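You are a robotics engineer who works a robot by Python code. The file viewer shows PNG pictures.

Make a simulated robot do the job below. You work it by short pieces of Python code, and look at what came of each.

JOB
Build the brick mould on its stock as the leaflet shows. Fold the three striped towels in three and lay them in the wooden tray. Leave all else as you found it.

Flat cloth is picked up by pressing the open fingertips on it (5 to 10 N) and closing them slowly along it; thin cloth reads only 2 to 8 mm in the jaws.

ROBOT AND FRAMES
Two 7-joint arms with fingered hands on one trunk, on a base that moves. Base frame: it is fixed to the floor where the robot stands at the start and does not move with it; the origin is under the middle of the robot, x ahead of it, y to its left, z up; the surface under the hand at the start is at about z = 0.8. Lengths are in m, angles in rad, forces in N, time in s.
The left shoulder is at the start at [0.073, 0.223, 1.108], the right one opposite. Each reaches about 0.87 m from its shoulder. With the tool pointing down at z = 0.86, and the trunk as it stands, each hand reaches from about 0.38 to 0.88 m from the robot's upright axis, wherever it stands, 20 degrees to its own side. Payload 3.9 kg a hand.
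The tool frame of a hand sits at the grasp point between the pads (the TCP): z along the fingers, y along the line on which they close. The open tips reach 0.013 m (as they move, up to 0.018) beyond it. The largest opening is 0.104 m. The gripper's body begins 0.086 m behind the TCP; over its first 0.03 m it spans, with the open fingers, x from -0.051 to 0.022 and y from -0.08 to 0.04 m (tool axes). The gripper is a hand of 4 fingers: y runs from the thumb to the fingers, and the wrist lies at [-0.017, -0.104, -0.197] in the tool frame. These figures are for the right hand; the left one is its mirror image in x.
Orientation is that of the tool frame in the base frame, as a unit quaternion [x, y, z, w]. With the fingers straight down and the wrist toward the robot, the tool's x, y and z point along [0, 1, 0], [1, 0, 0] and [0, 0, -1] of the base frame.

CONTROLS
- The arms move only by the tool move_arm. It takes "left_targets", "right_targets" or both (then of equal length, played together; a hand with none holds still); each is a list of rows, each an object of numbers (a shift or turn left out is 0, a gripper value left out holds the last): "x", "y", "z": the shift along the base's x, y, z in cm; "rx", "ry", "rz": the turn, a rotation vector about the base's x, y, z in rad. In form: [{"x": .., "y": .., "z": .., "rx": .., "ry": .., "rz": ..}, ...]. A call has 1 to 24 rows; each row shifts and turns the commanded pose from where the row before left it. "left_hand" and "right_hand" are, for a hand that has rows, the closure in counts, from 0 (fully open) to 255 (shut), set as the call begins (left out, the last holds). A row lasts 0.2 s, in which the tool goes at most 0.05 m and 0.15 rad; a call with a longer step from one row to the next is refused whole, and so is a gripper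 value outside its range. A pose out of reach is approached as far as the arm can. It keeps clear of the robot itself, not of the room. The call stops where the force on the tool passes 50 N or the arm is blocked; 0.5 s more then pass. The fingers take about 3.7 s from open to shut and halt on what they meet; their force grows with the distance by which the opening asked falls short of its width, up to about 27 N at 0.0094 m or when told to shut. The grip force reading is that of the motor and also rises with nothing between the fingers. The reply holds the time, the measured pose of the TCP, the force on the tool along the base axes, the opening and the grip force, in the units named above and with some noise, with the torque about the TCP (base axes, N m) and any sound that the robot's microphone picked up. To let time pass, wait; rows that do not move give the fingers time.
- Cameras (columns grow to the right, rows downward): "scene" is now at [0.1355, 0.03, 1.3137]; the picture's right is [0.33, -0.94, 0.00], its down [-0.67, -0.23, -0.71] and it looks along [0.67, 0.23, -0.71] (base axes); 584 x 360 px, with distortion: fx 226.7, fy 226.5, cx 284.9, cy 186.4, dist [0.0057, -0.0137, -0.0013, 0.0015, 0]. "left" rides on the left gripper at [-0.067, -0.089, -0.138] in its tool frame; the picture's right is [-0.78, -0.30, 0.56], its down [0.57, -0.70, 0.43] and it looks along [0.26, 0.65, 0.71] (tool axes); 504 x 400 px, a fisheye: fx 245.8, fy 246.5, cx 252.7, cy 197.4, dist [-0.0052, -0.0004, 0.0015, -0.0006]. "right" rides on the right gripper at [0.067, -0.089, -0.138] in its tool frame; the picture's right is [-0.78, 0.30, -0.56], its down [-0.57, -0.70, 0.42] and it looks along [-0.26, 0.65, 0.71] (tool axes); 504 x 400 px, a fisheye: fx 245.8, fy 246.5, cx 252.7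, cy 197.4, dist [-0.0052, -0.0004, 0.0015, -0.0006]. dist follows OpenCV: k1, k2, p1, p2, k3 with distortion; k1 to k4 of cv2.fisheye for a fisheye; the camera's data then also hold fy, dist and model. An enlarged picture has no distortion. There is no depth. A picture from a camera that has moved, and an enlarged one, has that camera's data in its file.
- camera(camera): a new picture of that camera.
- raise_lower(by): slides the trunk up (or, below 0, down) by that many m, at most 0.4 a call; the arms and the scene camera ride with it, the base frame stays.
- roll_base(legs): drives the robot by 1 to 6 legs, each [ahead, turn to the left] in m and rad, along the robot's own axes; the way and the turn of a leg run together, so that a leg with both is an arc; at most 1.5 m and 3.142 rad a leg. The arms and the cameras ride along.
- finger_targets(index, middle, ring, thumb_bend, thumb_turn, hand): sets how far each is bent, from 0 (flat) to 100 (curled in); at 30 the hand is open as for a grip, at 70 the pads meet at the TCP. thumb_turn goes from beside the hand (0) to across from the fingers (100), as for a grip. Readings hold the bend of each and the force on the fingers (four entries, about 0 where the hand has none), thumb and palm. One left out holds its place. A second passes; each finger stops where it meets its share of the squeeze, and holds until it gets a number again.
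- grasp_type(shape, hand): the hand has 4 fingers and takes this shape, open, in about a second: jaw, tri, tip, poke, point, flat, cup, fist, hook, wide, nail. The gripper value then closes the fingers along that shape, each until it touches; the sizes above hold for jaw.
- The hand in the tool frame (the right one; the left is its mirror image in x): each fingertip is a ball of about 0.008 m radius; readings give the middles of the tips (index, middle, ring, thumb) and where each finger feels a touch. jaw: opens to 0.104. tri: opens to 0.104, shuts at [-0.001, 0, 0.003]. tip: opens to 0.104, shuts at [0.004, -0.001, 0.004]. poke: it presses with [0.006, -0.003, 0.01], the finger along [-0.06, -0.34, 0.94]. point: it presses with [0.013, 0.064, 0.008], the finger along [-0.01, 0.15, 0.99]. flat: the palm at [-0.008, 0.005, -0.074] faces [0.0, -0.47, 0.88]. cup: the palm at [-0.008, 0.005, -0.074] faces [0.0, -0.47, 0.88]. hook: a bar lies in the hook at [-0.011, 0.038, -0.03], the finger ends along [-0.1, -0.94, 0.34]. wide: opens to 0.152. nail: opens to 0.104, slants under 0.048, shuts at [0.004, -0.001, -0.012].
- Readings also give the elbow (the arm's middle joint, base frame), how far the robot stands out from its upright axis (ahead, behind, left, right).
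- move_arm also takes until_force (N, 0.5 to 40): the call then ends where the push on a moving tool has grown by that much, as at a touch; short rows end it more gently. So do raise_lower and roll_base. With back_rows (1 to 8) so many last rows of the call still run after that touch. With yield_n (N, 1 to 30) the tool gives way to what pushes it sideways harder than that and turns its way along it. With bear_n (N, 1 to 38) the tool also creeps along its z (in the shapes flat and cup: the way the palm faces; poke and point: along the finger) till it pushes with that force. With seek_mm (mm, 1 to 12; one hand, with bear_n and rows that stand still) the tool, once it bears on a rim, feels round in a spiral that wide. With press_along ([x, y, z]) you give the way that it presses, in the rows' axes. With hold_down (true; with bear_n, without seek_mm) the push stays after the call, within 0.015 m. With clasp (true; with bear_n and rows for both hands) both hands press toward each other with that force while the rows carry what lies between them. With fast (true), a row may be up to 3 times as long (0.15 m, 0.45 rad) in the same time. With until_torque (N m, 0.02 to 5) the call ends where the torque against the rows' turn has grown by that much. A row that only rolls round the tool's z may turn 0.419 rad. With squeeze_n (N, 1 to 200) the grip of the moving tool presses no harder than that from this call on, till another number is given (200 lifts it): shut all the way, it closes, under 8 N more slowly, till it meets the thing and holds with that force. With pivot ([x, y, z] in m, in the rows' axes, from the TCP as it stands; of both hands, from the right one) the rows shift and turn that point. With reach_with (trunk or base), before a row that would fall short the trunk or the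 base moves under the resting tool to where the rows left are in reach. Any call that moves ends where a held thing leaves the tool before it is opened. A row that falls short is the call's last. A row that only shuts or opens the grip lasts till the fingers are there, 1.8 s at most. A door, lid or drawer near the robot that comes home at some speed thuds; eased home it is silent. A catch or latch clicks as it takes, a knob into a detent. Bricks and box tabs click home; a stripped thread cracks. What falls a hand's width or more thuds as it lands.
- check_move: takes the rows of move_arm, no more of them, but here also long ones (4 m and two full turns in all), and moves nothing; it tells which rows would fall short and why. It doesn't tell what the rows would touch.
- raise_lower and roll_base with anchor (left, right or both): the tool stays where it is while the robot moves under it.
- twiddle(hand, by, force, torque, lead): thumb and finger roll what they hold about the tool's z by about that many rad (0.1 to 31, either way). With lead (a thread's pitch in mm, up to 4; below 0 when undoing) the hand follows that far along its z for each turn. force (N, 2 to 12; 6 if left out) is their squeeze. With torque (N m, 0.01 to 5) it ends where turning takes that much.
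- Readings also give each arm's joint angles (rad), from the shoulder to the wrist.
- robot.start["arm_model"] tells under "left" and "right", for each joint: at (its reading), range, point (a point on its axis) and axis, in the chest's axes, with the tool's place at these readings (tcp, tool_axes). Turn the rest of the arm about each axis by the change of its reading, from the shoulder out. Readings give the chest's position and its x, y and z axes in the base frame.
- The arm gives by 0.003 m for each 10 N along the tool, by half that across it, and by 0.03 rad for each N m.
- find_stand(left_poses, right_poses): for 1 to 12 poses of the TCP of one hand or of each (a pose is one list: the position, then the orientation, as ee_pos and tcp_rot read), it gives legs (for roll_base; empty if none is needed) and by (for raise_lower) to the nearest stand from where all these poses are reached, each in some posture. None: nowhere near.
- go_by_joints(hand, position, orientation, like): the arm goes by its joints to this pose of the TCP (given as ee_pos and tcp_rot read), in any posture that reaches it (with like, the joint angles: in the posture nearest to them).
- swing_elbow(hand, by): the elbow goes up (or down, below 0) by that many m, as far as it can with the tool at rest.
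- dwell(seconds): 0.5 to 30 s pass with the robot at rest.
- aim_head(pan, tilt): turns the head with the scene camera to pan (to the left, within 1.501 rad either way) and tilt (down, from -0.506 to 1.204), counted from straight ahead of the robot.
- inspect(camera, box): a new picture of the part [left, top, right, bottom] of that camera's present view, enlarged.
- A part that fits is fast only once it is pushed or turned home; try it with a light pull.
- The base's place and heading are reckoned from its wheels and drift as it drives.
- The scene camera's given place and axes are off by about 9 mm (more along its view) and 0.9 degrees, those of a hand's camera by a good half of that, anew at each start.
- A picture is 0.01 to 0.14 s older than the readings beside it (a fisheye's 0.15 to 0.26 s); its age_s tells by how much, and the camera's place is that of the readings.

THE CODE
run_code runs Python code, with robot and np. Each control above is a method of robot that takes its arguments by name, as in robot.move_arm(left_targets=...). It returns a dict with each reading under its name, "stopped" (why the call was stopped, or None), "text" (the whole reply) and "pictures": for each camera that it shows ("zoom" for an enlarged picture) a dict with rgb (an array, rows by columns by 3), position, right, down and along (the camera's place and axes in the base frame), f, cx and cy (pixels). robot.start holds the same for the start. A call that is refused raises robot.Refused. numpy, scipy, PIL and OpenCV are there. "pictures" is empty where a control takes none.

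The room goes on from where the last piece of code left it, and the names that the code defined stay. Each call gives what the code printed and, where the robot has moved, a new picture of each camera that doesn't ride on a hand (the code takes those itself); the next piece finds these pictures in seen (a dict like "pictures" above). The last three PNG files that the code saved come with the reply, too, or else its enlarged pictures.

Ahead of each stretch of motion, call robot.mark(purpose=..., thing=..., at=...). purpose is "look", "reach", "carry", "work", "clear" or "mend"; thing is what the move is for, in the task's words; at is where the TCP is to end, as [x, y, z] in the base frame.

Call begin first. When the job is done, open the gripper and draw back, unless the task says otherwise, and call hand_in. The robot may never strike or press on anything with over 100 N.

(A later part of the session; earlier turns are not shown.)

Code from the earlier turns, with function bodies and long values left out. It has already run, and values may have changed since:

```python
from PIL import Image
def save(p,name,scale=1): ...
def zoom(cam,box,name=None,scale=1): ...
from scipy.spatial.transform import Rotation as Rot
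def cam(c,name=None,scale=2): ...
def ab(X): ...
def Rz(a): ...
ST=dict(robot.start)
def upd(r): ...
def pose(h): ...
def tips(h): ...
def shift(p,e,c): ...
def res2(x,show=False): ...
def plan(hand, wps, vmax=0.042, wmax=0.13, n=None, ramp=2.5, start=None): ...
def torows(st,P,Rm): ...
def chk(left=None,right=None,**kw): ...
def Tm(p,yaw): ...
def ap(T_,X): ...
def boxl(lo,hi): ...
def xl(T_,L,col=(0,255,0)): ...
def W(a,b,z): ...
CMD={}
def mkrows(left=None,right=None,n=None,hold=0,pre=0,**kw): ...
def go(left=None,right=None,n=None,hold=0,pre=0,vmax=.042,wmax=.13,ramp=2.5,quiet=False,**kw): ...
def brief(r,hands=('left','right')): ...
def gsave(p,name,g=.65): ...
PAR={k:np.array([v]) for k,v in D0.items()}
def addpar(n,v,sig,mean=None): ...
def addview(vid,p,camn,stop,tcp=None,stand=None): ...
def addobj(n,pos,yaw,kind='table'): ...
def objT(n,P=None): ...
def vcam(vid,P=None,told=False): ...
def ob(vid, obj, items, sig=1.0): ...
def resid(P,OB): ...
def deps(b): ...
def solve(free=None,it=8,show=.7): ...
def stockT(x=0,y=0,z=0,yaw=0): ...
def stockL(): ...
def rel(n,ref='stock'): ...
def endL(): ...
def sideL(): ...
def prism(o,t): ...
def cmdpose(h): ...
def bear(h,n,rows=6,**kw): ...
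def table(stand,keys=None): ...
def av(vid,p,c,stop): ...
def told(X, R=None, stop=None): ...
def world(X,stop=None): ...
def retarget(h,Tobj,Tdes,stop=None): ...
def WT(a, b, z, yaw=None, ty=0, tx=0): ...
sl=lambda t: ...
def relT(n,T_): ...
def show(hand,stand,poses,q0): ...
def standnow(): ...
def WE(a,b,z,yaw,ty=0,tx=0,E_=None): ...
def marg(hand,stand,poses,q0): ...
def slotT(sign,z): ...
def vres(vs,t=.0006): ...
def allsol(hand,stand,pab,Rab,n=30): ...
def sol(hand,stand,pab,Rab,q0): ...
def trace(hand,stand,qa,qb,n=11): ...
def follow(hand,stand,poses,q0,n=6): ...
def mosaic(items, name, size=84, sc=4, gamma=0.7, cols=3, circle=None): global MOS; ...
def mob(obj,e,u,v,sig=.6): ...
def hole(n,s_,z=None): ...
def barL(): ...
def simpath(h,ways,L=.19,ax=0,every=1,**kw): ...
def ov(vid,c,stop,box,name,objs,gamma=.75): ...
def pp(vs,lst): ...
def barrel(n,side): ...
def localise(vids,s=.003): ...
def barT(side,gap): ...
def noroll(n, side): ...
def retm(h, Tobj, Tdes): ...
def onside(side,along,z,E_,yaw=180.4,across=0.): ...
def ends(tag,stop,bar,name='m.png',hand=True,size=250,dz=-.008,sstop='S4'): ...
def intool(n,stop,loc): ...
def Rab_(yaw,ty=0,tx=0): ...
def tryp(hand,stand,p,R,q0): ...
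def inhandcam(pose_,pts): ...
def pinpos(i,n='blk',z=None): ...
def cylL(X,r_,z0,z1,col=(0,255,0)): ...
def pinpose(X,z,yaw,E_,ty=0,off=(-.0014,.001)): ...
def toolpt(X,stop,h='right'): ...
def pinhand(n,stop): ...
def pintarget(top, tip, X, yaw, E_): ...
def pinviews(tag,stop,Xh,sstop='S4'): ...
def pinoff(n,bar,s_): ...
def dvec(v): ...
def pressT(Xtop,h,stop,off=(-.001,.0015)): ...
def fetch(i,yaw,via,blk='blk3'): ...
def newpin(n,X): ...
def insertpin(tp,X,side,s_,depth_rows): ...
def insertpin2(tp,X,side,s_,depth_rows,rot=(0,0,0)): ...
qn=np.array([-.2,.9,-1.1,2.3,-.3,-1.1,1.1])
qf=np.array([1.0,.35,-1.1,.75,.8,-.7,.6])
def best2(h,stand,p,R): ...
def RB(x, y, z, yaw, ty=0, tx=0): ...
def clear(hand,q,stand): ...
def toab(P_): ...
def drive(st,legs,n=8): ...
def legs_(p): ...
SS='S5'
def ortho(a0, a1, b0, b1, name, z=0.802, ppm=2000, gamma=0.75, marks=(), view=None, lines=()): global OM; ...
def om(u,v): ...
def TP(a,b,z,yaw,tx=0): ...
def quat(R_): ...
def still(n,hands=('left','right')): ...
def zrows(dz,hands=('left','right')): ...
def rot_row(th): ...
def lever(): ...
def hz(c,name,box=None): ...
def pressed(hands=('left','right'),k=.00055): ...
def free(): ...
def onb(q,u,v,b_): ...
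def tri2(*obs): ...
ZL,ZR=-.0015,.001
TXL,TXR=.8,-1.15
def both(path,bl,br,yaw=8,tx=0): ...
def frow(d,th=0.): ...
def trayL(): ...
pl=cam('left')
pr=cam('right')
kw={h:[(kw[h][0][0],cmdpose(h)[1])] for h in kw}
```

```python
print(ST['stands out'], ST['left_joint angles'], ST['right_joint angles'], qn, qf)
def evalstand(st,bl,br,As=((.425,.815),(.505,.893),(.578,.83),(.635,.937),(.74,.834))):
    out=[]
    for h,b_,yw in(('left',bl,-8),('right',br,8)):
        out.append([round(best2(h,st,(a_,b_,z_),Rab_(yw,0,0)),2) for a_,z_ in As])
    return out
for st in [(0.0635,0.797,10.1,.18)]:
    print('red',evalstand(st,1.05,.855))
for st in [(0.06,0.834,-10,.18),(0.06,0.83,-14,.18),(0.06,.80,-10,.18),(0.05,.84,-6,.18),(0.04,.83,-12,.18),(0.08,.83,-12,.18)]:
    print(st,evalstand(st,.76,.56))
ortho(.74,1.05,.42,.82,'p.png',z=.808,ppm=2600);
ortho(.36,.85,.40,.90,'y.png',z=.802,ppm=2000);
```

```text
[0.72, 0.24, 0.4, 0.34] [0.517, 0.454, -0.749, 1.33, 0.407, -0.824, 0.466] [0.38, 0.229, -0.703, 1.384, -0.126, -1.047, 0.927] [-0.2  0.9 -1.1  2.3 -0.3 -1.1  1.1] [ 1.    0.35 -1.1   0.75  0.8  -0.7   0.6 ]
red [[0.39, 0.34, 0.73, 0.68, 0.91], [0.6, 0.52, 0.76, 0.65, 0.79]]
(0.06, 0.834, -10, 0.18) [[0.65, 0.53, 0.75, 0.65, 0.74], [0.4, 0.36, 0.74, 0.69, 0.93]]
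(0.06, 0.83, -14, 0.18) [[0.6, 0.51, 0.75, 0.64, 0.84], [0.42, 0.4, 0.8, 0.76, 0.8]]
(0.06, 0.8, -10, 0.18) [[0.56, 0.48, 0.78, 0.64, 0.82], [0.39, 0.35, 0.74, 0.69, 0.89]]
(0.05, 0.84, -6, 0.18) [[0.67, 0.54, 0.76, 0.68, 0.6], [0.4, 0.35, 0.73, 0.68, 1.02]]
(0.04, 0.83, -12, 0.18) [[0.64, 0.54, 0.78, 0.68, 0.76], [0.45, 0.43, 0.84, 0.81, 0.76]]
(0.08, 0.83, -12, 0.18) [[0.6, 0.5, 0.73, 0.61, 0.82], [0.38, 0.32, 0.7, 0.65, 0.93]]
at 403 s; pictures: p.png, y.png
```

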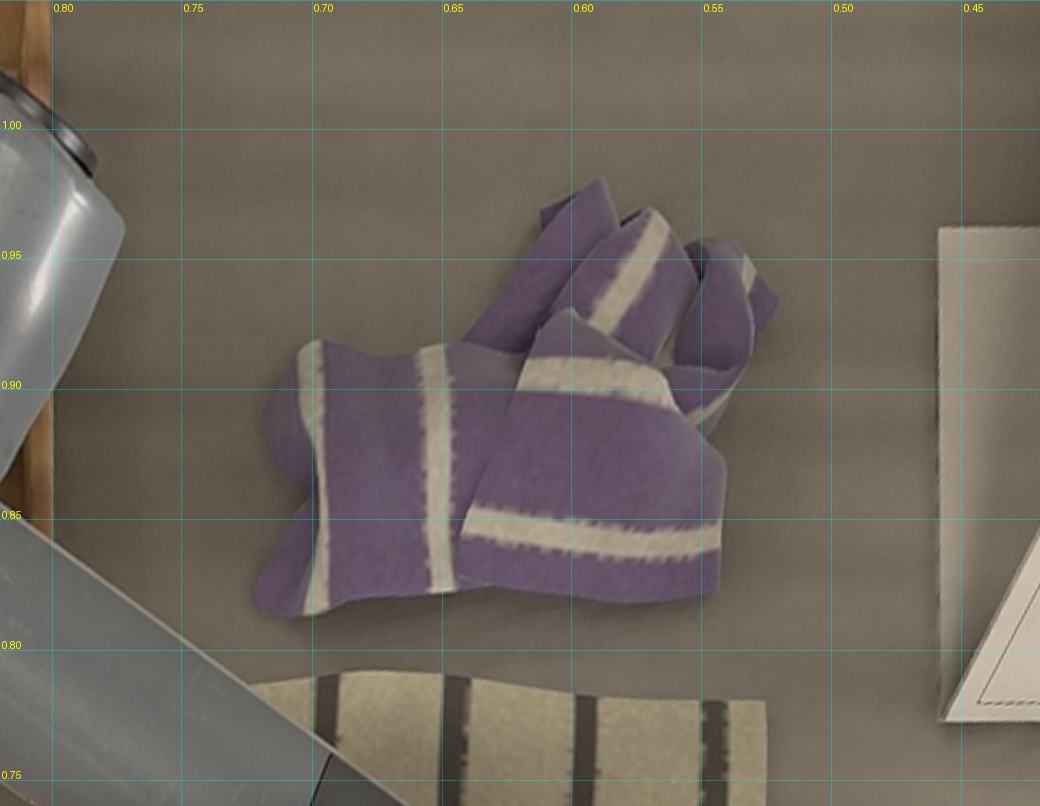

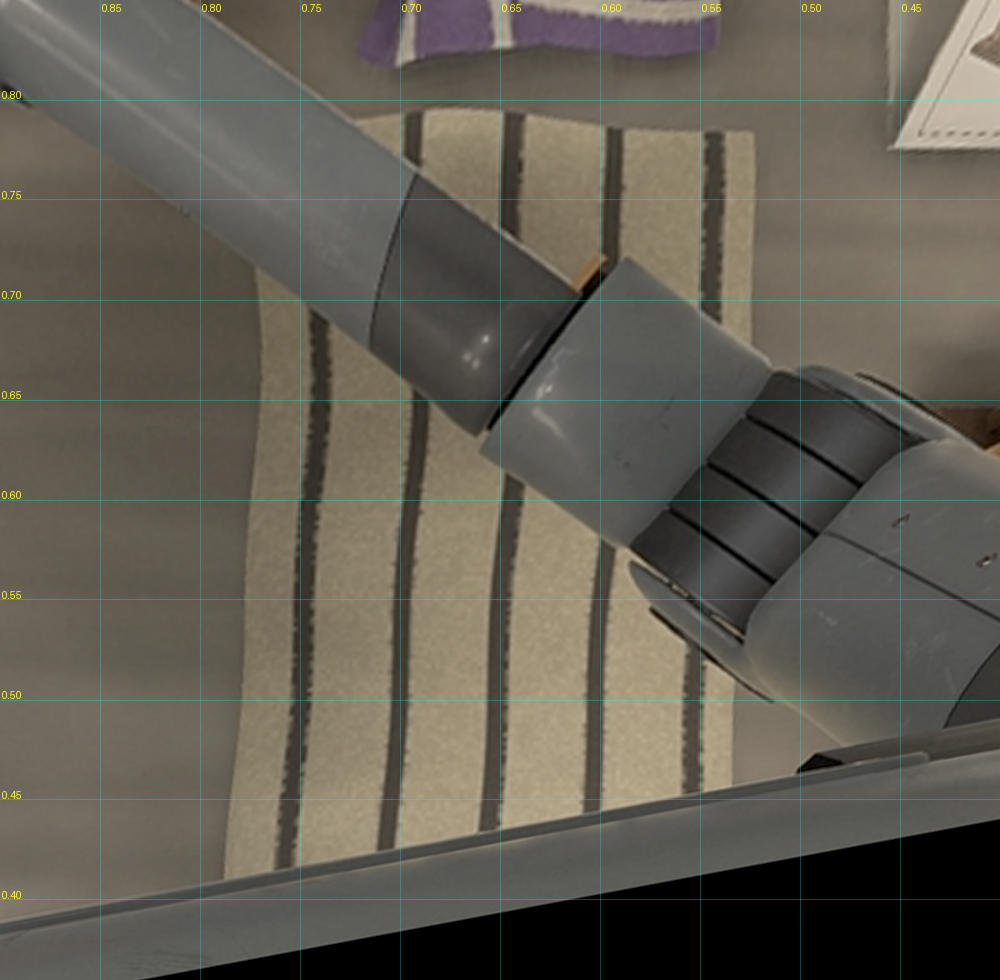

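```python
p=ov('pu_s5','scene',SS,[335,165,415,222],'p1.png',[])
q=zoom('right',[270,250,470,400]); av('pu_r5',q,'right','R50'); gsave(q,'p2.png',.6)
print([k for k in PAR if k.startswith(('E_','B_'))])
```

```text
['E_S0', 'E_R0', 'E_L0', 'E_L1', 'E_L3', 'E_S1', 'E_L4', 'E_L5', 'B_1', 'E_S2', 'E_R1', 'E_R2', 'E_R3', 'E_R4', 'E_R5', 'E_R6', 'E_R7', 'B_2', 'E_S3', 'E_R8', 'E_R9', 'B_3', 'E_R10', 'E_S4', 'E_R11', 'E_R12', 'E_R13', 'E_R13_a13', 'E_R13_b13', 'E_S4_c13', 'E_S4_d13', 'E_R14', 'E_R15', 'E_R16', 'E_R18', 'E_R19', 'E_R20', 'E_R21', 'E_S4_k21r', 'E_S4_k21l', 'E_R21_k21R', 'E_R21_k21L', 'E_R23', 'E_R24', 'E_R25', 'E_R27', 'E_R28', 'E_R29', 'E_R30', 'E_R32', 'E_R34', 'E_R35', 'E_R36', 'E_R38', 'E_R39', 'E_R40', 'E_R42', 'E_R43', 'E_R44', 'E_R45', 'E_S4_p45s', 'B_4', 'E_S5', 'E_L50', 'E_R50']
at 403 s; pictures: p1.png, p2.png
```

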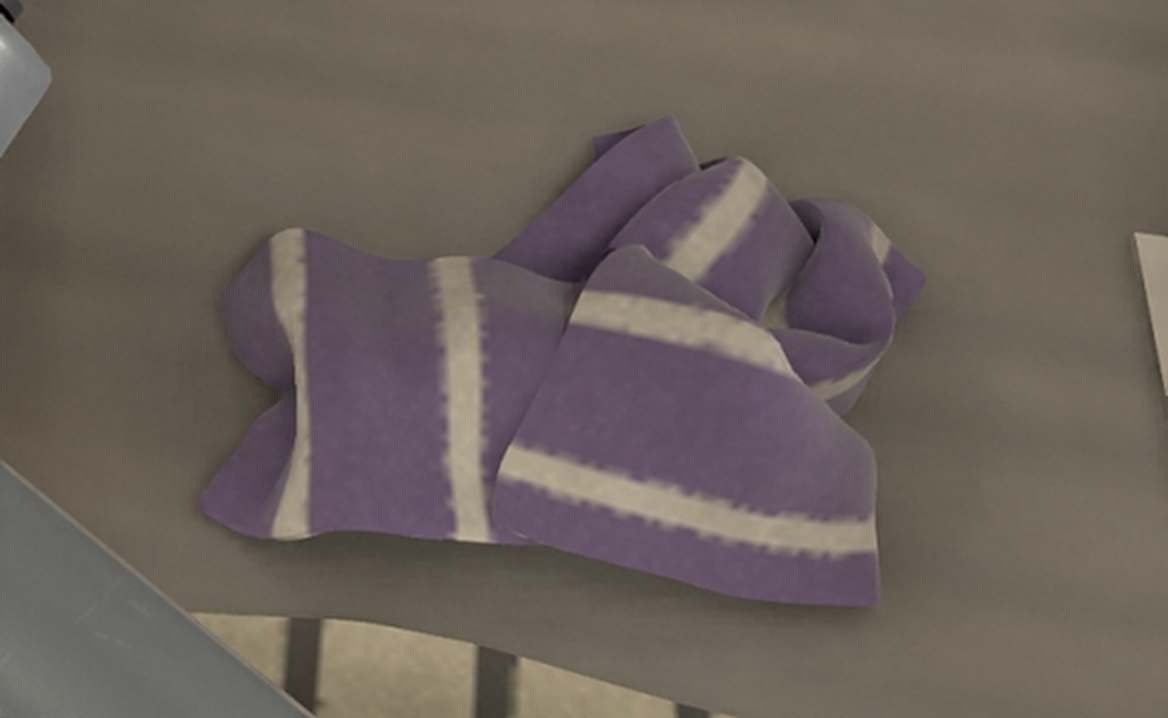

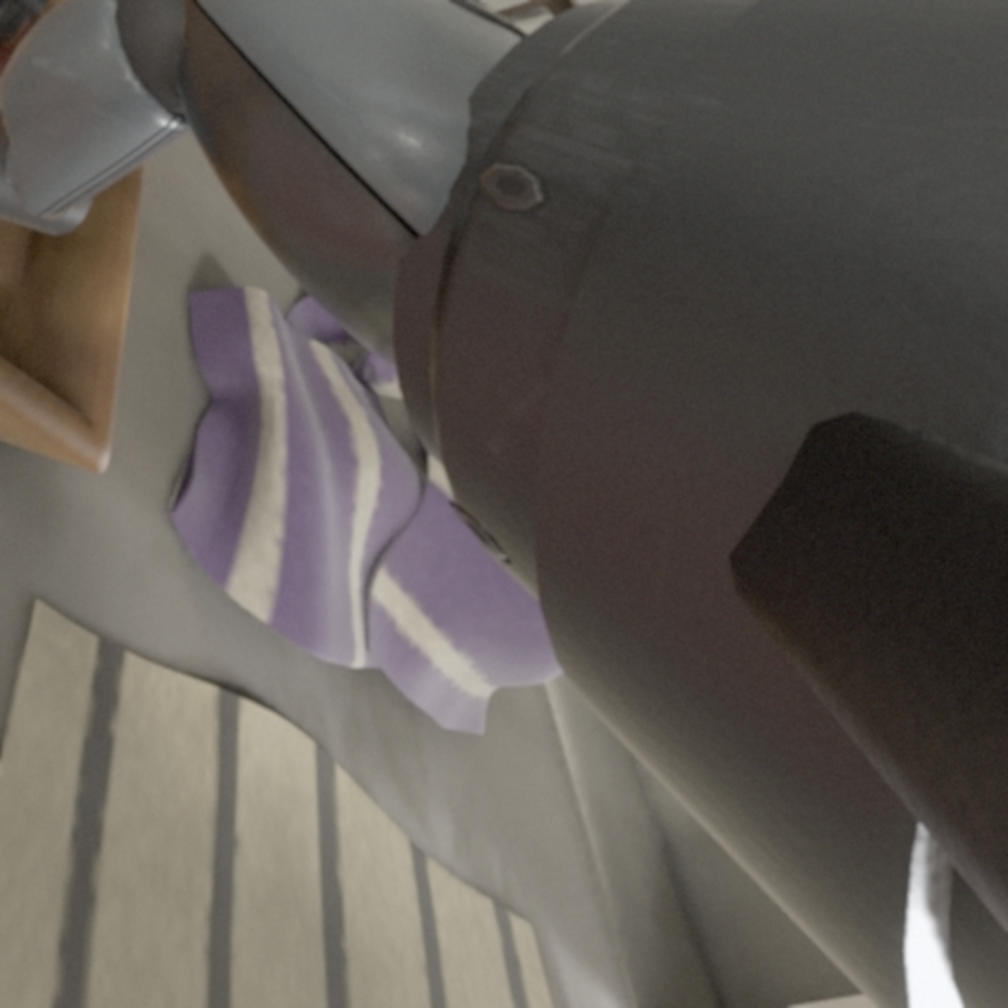

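```python
st0=standnow(); legs=[[-.216,np.radians(-22.5)]]; st1=drive(st0,legs)[-1]; print(st1)
def pre(a,b,z,yaw,tx,st0,st1):
    rel=Rz(-np.radians(st1[2]))@np.array([a-st1[0],b-st1[1],0]); p=Rz(np.radians(st0[2]))@rel
    return TP(p[0]+st0[0],p[1]+st0[1],z,yaw+st0[2]-st1[2],tx)
wl=[TP(.884,1.07,.875,-8,0),TP(.80,1.04,.915,0,0),pre(.43,.762,.90,-8,TXL,st0,st1)]
wr=[TP(.884,.874,.877,8,0),TP(.80,.85,.915,16,0),pre(.43,.562,.90,8,TXR,st0,st1)]
print(ab(world(wl[-1][0])),ab(world(wr[-1][0])))
simpath('left',wl,every=2); simpath('right',wr,every=2)
rows=mkrows(wl,wr); print(robot.check_move(**rows)['text'])
```

```text
[  0.051    0.8368 -12.0455]
[0.6444 0.9098 0.9   ] [0.7209 0.725  0.9   ]
rows 11
[0.886 1.07  0.839] leaf 0.423 m 0.88 [0.539 0.148 0.051] e 0.000 [ 0.53  0.48 -0.76  1.37  0.42 -0.86  0.48]
[0.863 1.064 0.896] leaf 0.413 m 0.89 [0.537 0.172 0.109] e 0.000 [ 0.51  0.57 -0.74  1.62  0.41 -1.05  0.6 ]
[0.793 1.036 0.915] leaf 0.387 m 0.59 [0.52  0.245 0.127] e 0.000 [ 0.38  0.64 -0.79  1.92  0.25 -1.22  0.84]
[0.728 0.993 0.914] leaf 0.351 m 0.42 [0.493 0.309 0.126] e 0.000 [ 0.27  0.61 -0.9   2.09  0.04 -1.38  1.04]
[0.671 0.94  0.907] leaf 0.312 m 0.38 [0.462 0.366 0.12 ] e 0.000 [ 0.12  0.44 -1.    2.13 -0.24 -1.53  1.12]
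[0.644 0.91  0.9  ] leaf 0.291 m 0.43 [0.445 0.393 0.113] e 0.000 [-0.05  0.24 -1.01  2.08 -0.47 -1.54  1.03]
rows 10
[0.886 0.874 0.841] leaf 0.244 m 0.67 [0.295 0.149 0.051] e 0.000 [ 0.4   0.27 -0.73  1.43 -0.07 -1.09  0.95]
[0.865 0.871 0.895] leaf 0.230 m 0.74 [0.287 0.167 0.108] e 0.000 [ 0.43  0.38 -0.75  1.66  0.07 -1.27  0.91]
[0.798 0.849 0.915] leaf 0.205 m 0.54 [0.299 0.232 0.127] e 0.000 [ 0.29  0.54 -0.79  1.98  0.1  -1.33  0.9 ]
[0.75  0.793 0.912] leaf 0.158 m 0.30 [0.298 0.278 0.124] e 0.000 [ 0.1   0.77 -0.75  2.21  0.16 -1.19  0.8 ]
[0.724 0.736 0.903] leaf 0.110 m 0.20 [0.257 0.303 0.114] e 0.000 [-0.09  1.   -0.65  2.31  0.24 -0.98  0.73]
[0.721 0.725 0.9  ] leaf 0.101 m 0.19 [0.248 0.306 0.111] e 0.000 [-0.11  1.05 -0.64  2.32  0.26 -0.92  0.73]
every row is in reach
left fingertips at the last pose, as now bent (base frame): [[0.462, 1.049, 0.895], [0.452, 1.067, 0.895], [0.412, 1.068, 0.954], [0.404, 1.029, 0.897]]
right fingertips at the last pose, as now bent (base frame): [[0.564, 0.908, 0.896], [0.577, 0.893, 0.897], [0.564, 0.854, 0.953], [0.527, 0.86, 0.896]]
at 403 s; pictures: scene
```

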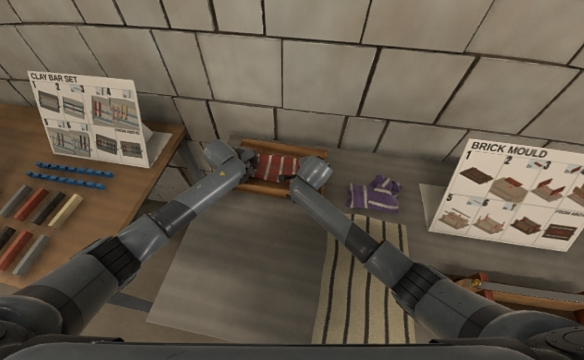

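```python
wl=[TP(.884,1.07,.875,-8,0),TP(.80,1.04,.905,0,0),pre(.44,.762,.88,-8,TXL,st0,st1)]
wr=[TP(.884,.874,.877,8,0),TP(.80,.85,.905,16,0),pre(.44,.562,.88,8,TXR,st0,st1)]
robot.mark(purpose='clear',thing='red striped towel in the tray',at=[float(v) for v in wr[-1][0]])
r=go(left=wl,right=wr)
print(ST['left_joint angles'],ST['right_joint angles'])
ortho(.75,1.1,.72,1.22,'o.png',z=.815)
p=ov('pu_s5b','scene',SS,[335,165,415,222],'p1.png',[])
q=cam('right'); av('pu_r5b',q,'right','R50'); save(q,'p2.png',2)
```

```text
t 405.2 stopped: None
  left pos [0.4398, 1.0492, 0.8798] F [0.2, -0.3, 0.2] M [0.05, 0.05, 0.02] open 0.0422 grip 0.1 ff [0.0, 0.0, 0.0, 0.1, 0.0, 0.0]
  right pos [0.5563, 0.8863, 0.8799] F [-0.5, 0.4, -1.0] M [0.0, -0.1, -0.05] open 0.0437 grip 0.2 ff [0.1, 0.0, 0.1, 0.0, 0.0, 0.0]
[0.056, 0.347, -1.058, 2.044, -0.367, -1.517, 1.166] [-0.206, 0.752, -0.51, 2.234, 0.248, -0.995, 0.438]
at 405 s; pictures: scene, o.png, p1.png, p2.png
```

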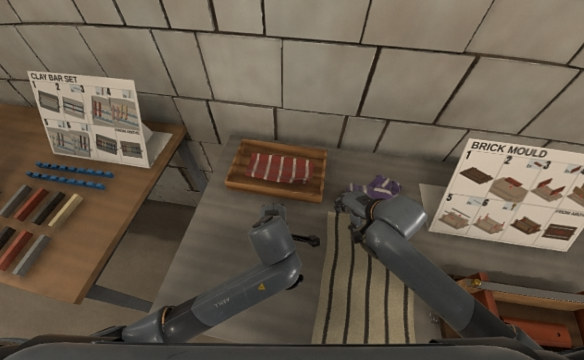

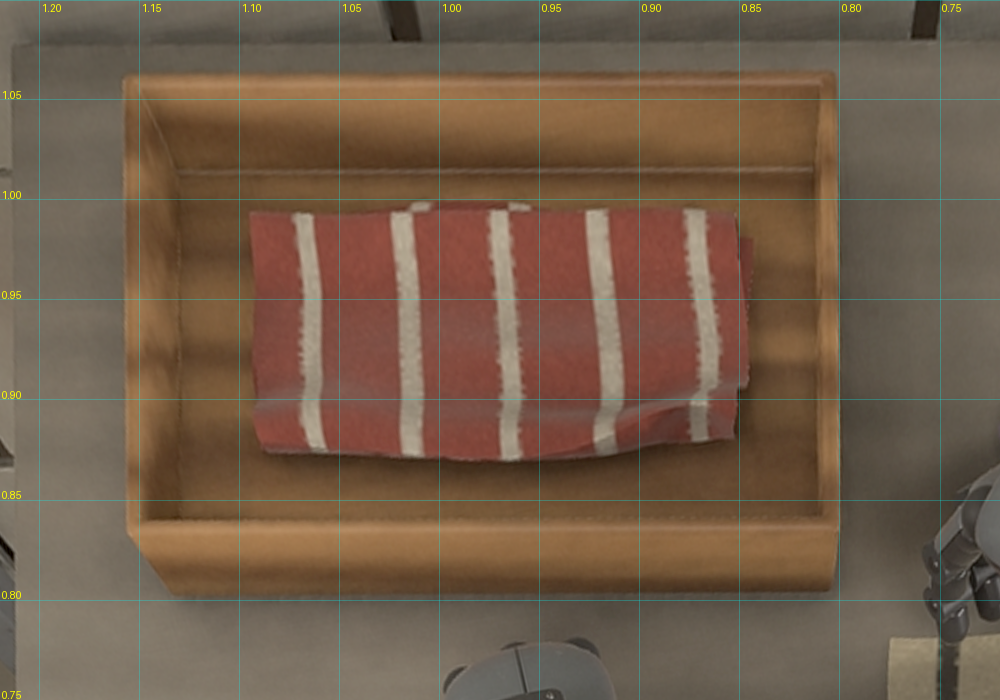

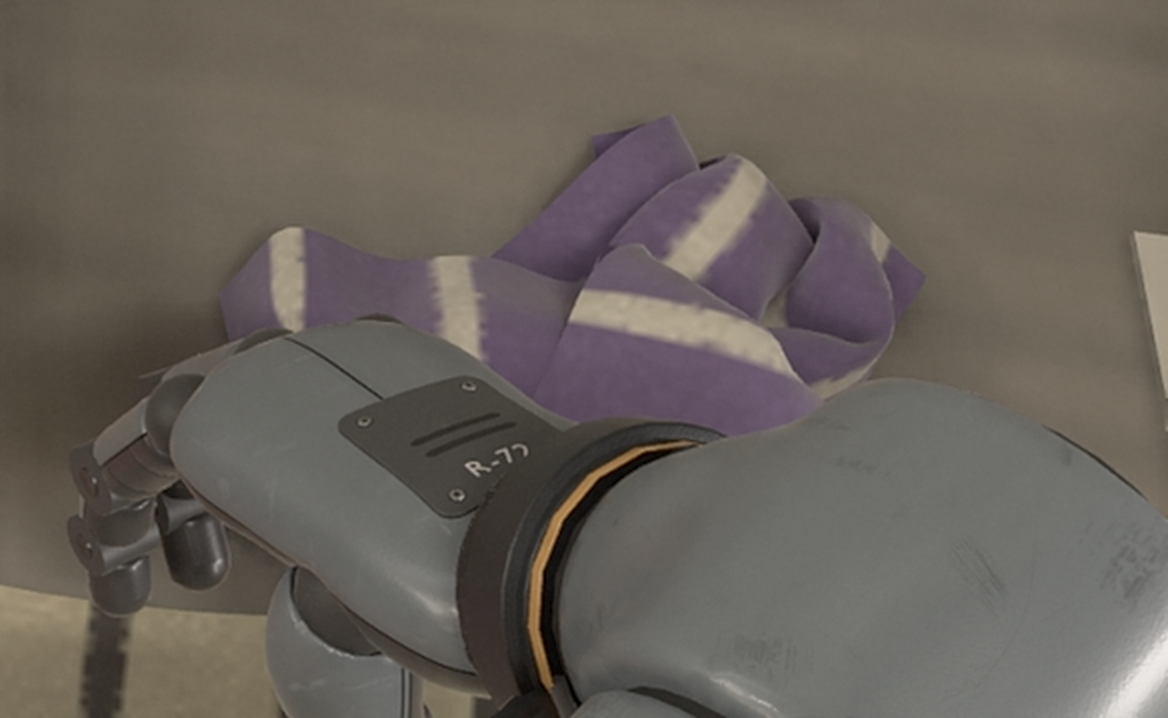

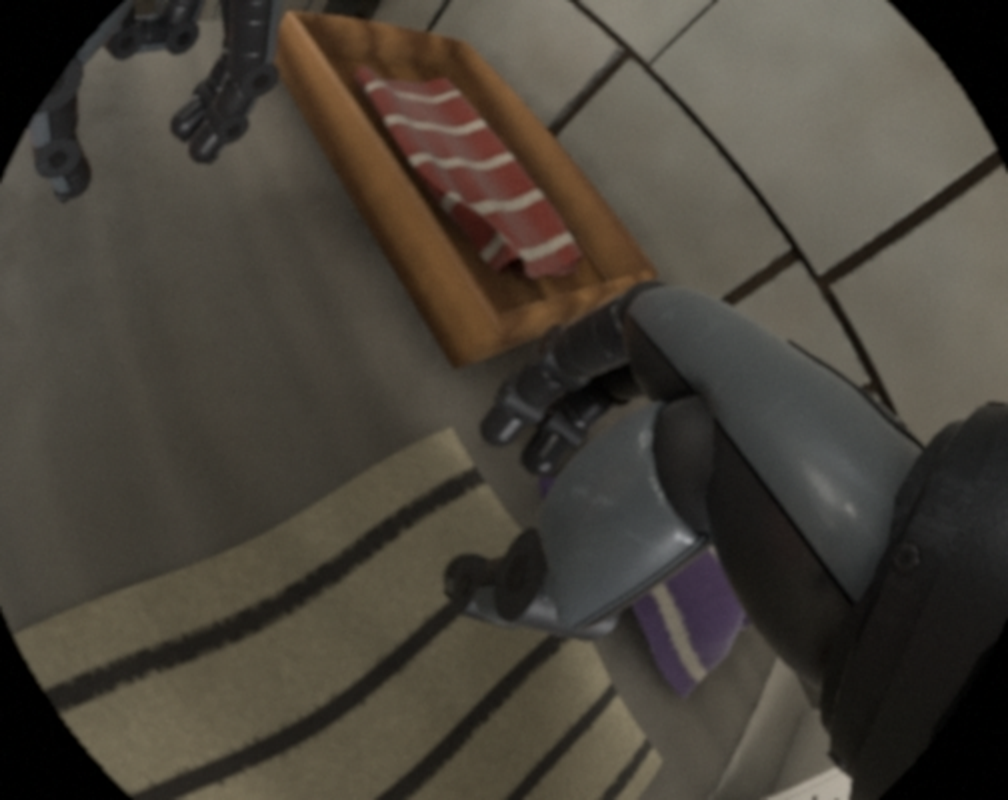

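```python
q=zoom('right',[165,20,305,160]); av('rd_r',q,'right','R50'); gsave(q,'p2.png',.6)
q=cam('left'); av('rd_l0',q,'left','L50'); save(q,'p3.png',2)
p=ov('rd_s','scene',SS,[235,140,320,192],'p1.png',[])
```

```text
at 405 s; pictures: p2.png, p3.png, p1.png
```

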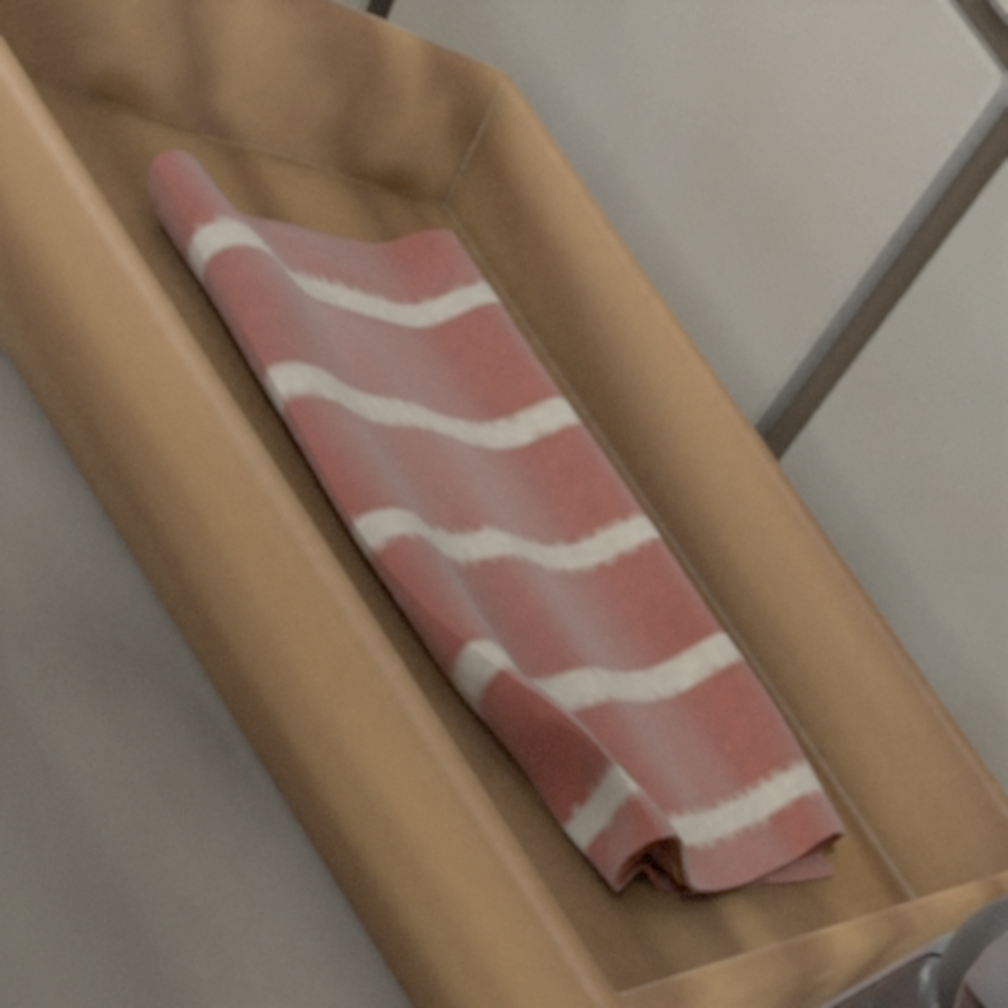

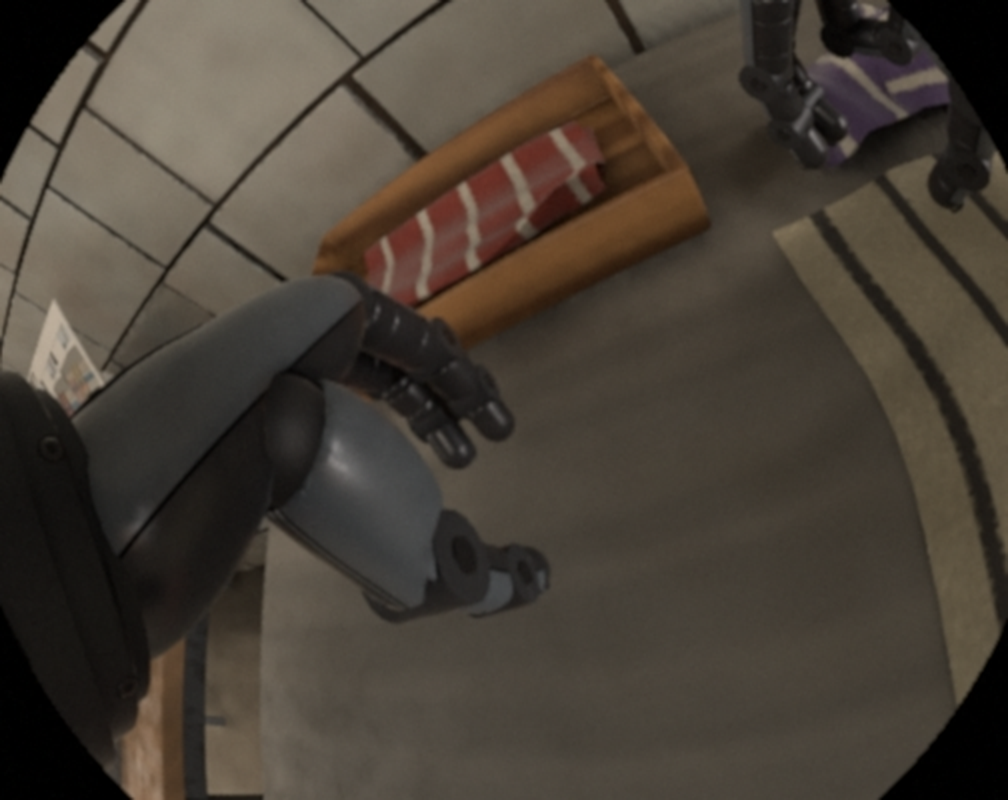

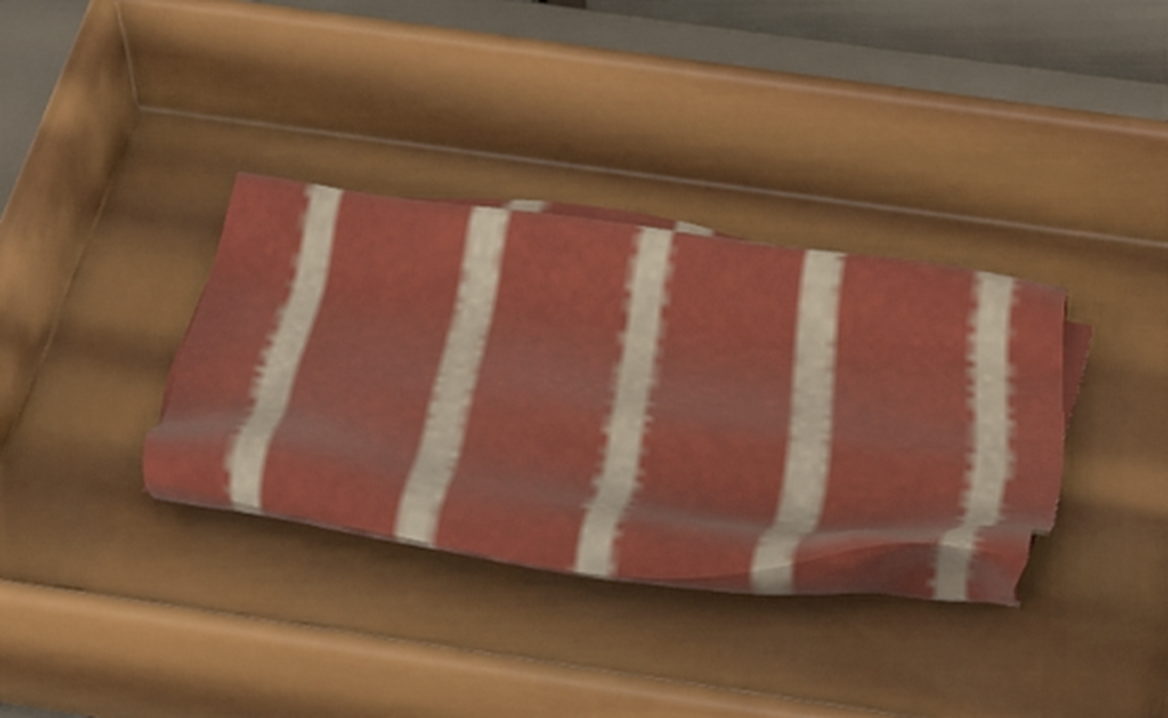

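```python
S_=vcam('rd_s'); R_=vcam('rd_r'); print(S_['rgb'].shape,R_['rgb'].shape)
for nm,a_,b_ in [('crest R',(1033,535),(668,838)),('near R',(1018,604),(617,888)),('far R top',(1066,288),(843,836)),('far R low',(1091,324),(832,877)),('valley R',(1053,531),(690,891)),('far L',(238,173),(452,230)),('crest stripe5',(960,540),(625,778)),('stripe5 near',(950,600),(575,835)),('tray far L floor',(138,106),(445,203))]:
    print(nm,tri2((S_,*a_),(R_,*b_)))
```

```text
(359, 584, 3) (504, 504, 3)
crest R (array([0.894 , 0.8505, 0.829 ]), np.float64(0.0003))
near R (array([0.8867, 0.8505, 0.8102]), np.float64(0.0022))
far R top (array([0.997 , 0.8503, 0.813 ]), np.float64(0.0023))
far R low (array([0.9929, 0.8417, 0.8039]), np.float64(0.0024))
valley R (array([0.911 , 0.844 , 0.8121]), np.float64(0.0023))
far L (array([0.9891, 1.0916, 0.8218]), np.float64(0.0019))
crest stripe5 (array([0.888 , 0.8685, 0.8314]), np.float64(0.0012))
stripe5 near (array([0.8854, 0.8686, 0.809 ]), np.float64(0.0021))
tray far L floor (array([1.0245, 1.134 , 0.8064]), np.float64(0.0023))
at 405 s; pictures: none, as the robot has not moved
```

```python
robot.mark(purpose='reach',thing='yellow striped towel, near hem',at=[float(v) for v in WT(.425,.562,.815)])
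r=upd(robot.roll_base(legs=[[-.216,float(np.radians(-22.5))]])); CMD.clear(); brief(r); print(standnow())
for h in('left','right'): print(h,ab(world(pose(h)[0])))
ortho(.34,.85,.40,.90,'y.png',z=.802,ppm=2000)
ql=cam('left'); qr=cam('right'); av('yl0',ql,'left','L50'); av('yr0',qr,'right','R50')
ortho(.34,.60,.62,.88,'yl.png',view='yl0',ppm=3000); ortho(.34,.60,.44,.70,'yr.png',view='yr0',ppm=3000);
```

```text
t 407.3 stopped: None
  left pos [0.2671, 0.8532, 0.8805] F [-0.2, -0.4, -0.1] M [0.05, -0.02, 0.02] open 0.0422 grip 0.0 ff [0.0, 0.1, 0.0, 0.0, 0.0, 0.0]
  right pos [0.313, 0.6589, 0.8804] F [-0.5, 0.4, -0.8] M [-0.02, -0.11, -0.04] open 0.0437 grip 0.0 ff [0.0, 0.1, 0.0, 0.0, 0.1, 0.1]
(np.float64(0.05001391092393182), np.float64(0.8383303759531596), np.float64(-11.89090333896893), 0.18110000000000004)
left [0.441  0.7618 0.8805]
right [0.4413 0.5621 0.8804]
at 407 s; pictures: scene, y.png, yl.png, yr.png
```

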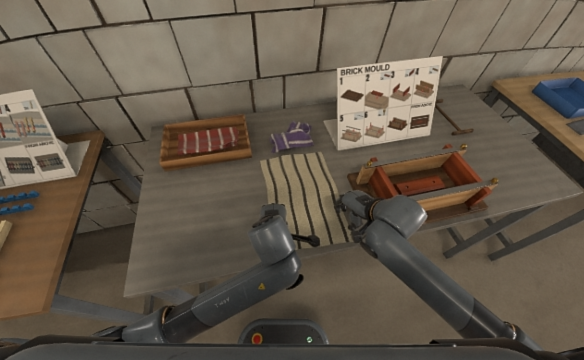

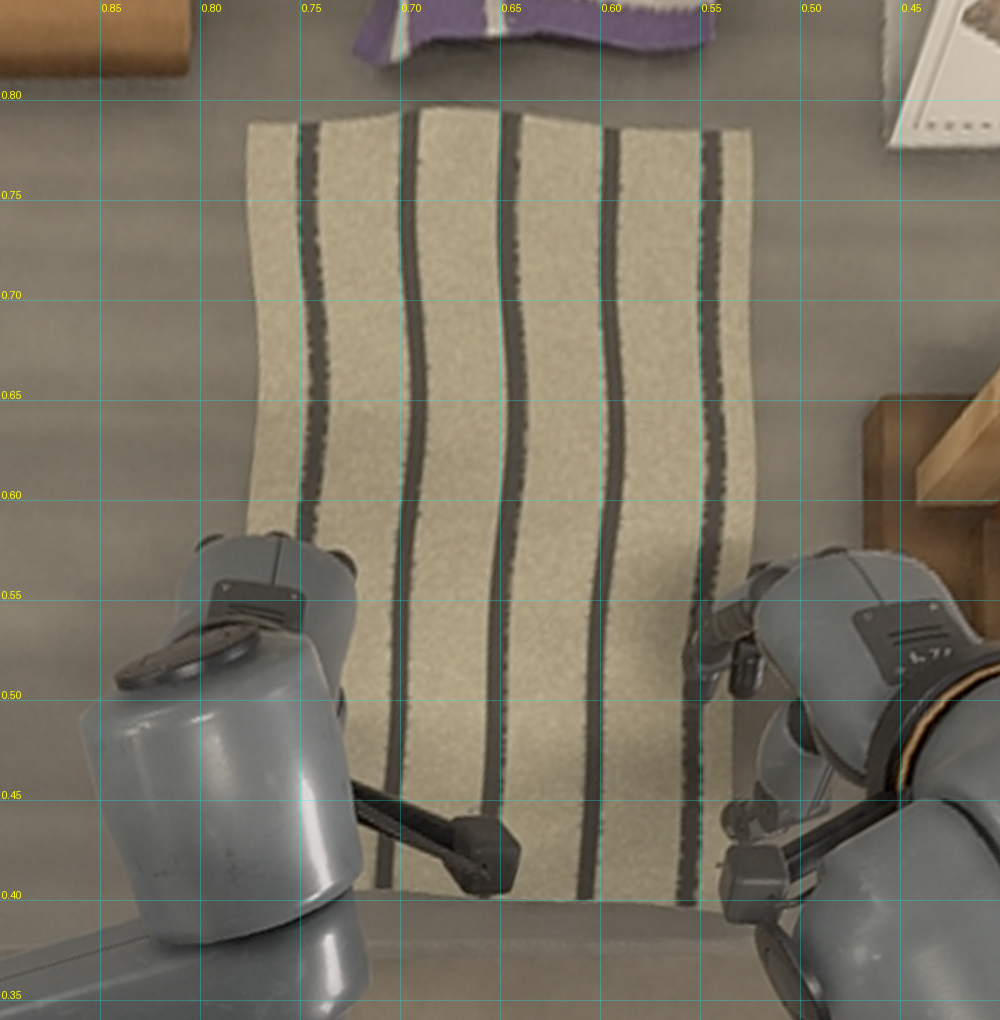

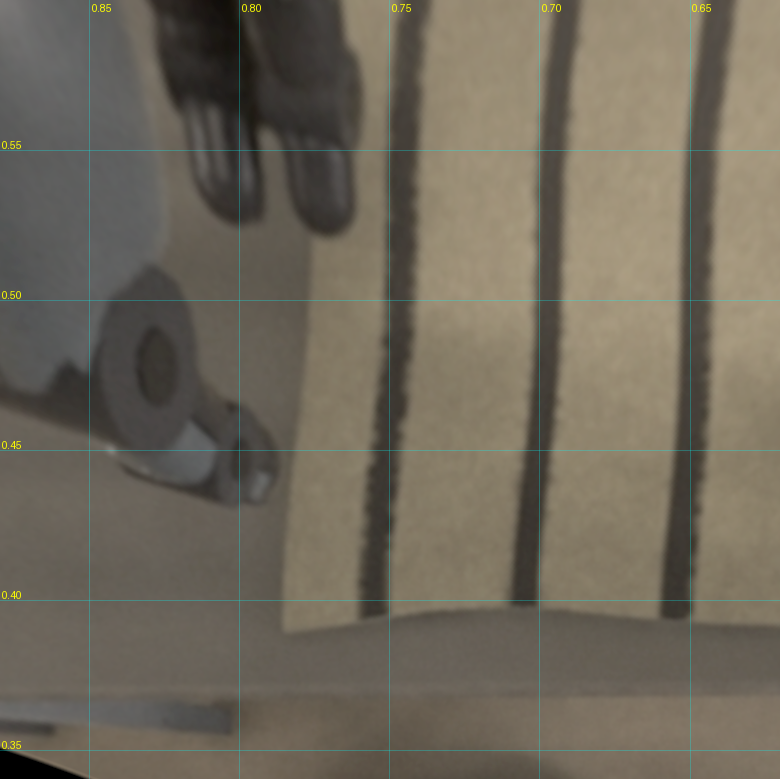

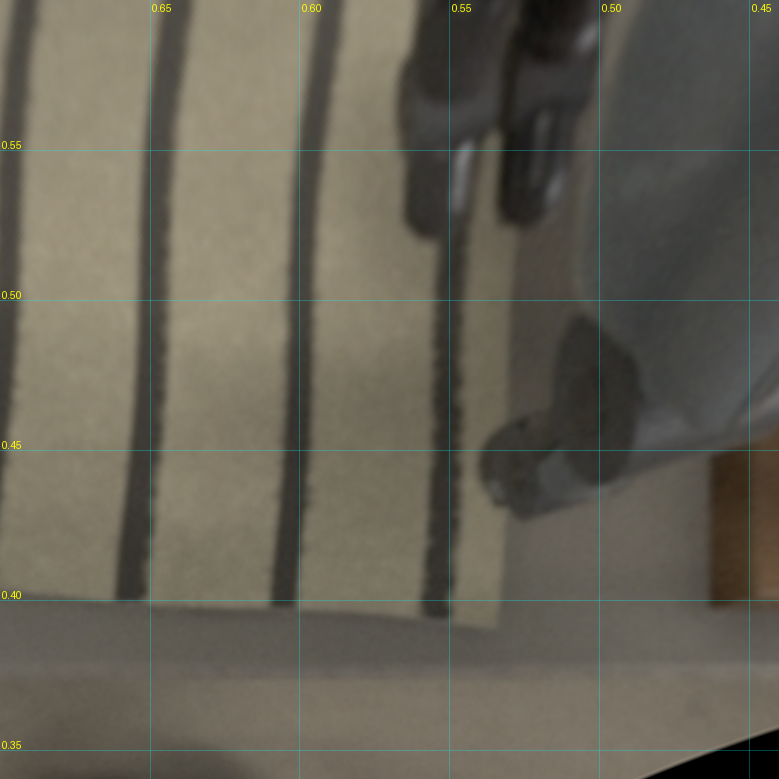

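```python
BL,BR=.760,.558
r=go(**both([(.424,.824)],BL,BR),quiet=True)
r=upd(robot.move_arm(**zrows([-.4,-.4,-.4,-.4]),until_force=2)); CMD.clear(); brief(r)
r=upd(robot.move_arm(**still(4),bear_n=7)); brief(r); lever()
for h in('left','right'): print(h,ab(world(pose(h)[0])))
hz('left','hl.png'); hz('right','hr.png');
```

```text
t 409.6 stopped: stopped in row 4 (left hand): the force on the tool changed by as much as was asked; the commanded pose now lies on the row's line, as far along as the tool got
  left pos [0.2523, 0.8477, 0.8137] F [0.0, 0.1, 0.8] M [0.02, -0.05, 0.0] open 0.0422 grip 0.0 ff [0.0, 0.1, 0.0, 0.0, 0.0, 0.1]
  right pos [0.298, 0.6512, 0.8155] F [-0.1, -0.1, 0.0] M [0.01, -0.01, 0.0] open 0.044 grip 0.1 ff [0.0, 0.0, 0.1, 0.1, 0.0, 0.0]
t 410.6 stopped: None
  left pos [0.2526, 0.8476, 0.813] F [0.0, 1.0, 7.3] M [0.03, -0.17, 0.05] open 0.0433 grip 0.0 ff [0.1, 0.0, 0.1, 0.0, 0.4, 0.0]
  right pos [0.2985, 0.6518, 0.8146] F [-0.1, -0.6, 8.2] M [-0.13, 0.21, 0.0] open 0.0429 grip 0.1 ff [0.0, 0.0, 0.1, 0.0, 1.4, 0.0]
  > left_mean force: [0.04, 0.63, 4.09]
  > right_mean force: [-0.42, -0.21, 5.9]
  > right_touch: [-, -, -, [0.0035, -0.0337, 0.0129]]
left Fz 7.3 lever a 0.024 b -0.001
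right Fz 8.2 lever a -0.029 b -0.010
left [0.4256 0.7596 0.813 ]
right [0.4255 0.5585 0.8146]
at 411 s; pictures: scene, hl.png, hr.png
```

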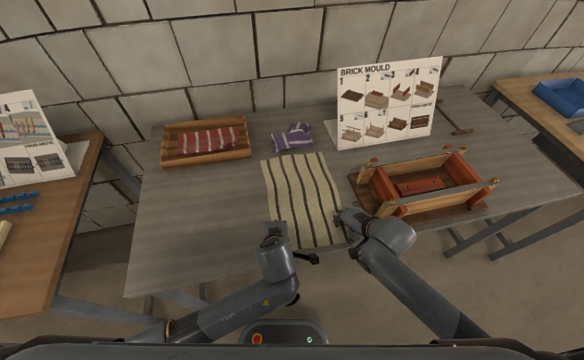

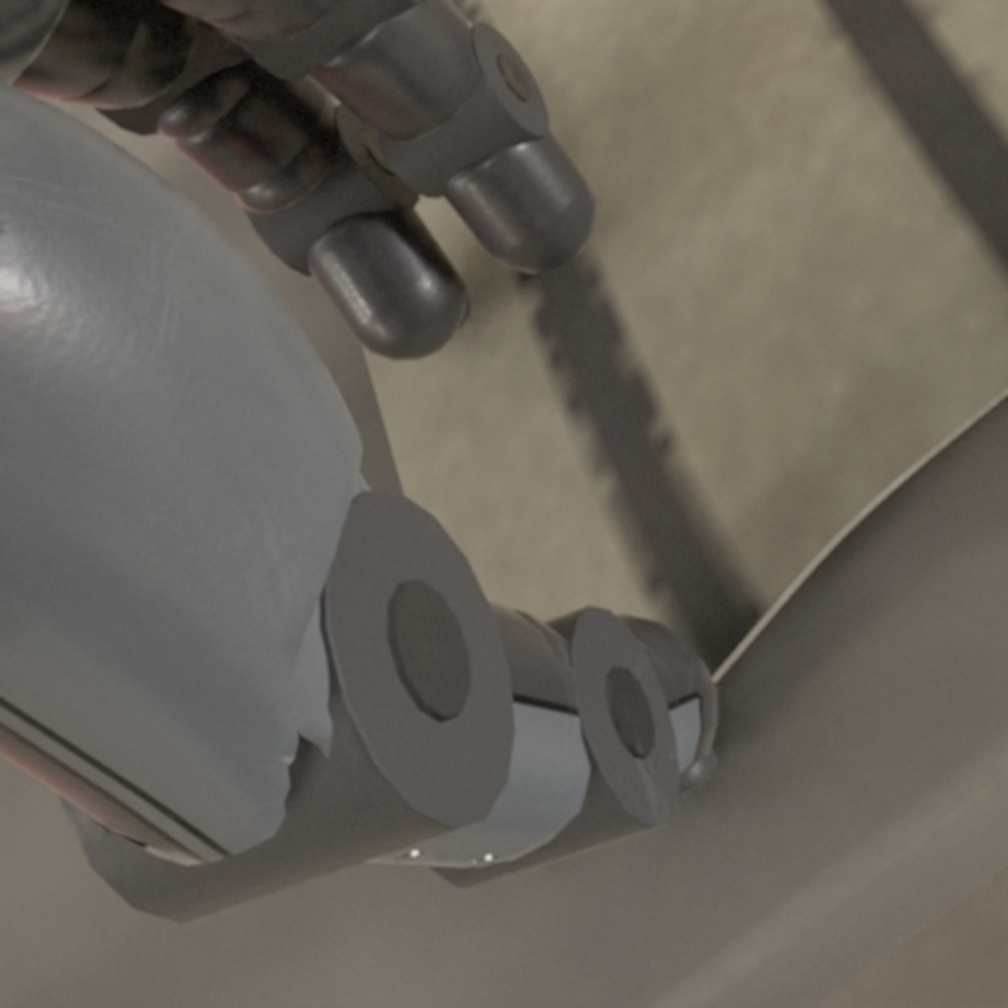

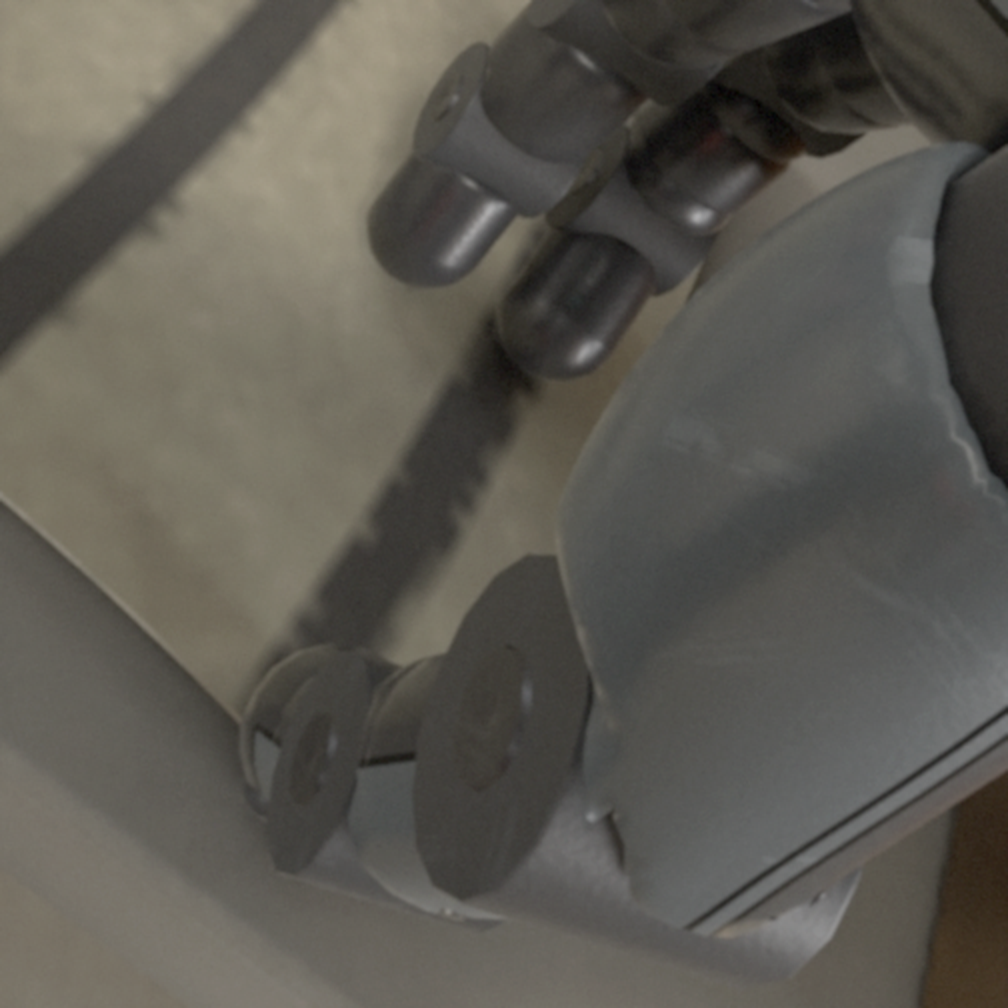

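```python
robot.mark(purpose='work',thing='yellow striped towel, pinch the hem',at=[float(v) for v in WT(.425,.558,.815)])
r=upd(robot.move_arm(left_targets=[rot_row(-.006)]*2+[dict(x=0.)]*2,right_targets=[rot_row(.013)]*2+[dict(x=0.)]*2,bear_n=7)); brief(r); lever()
```

```text
t 411.9 stopped: None
  left pos [0.2521, 0.8475, 0.8134] F [-0.5, -0.3, 5.5] M [0.02, -0.13, 0.01] open 0.0422 grip 0.0 ff [0.0, 0.0, 0.0, 0.0, 0.5, 0.0]
  right pos [0.2996, 0.6516, 0.8144] F [-0.6, -0.3, 6.0] M [0.01, -0.17, -0.02] open 0.0433 grip 0.1 ff [0.1, 0.1, 0.1, 0.1, 0.1, 0.1]
  > left_mean force: [-0.64, 0.34, 6.55]
  > left_touch: [-, -, -, [-0.0037, -0.0334, 0.0127]]
  > right_mean force: [-0.47, -0.34, 6.2]
left Fz 5.5 lever a 0.024 b -0.002
right Fz 6.0 lever a 0.028 b -0.005
at 412 s; pictures: scene
```

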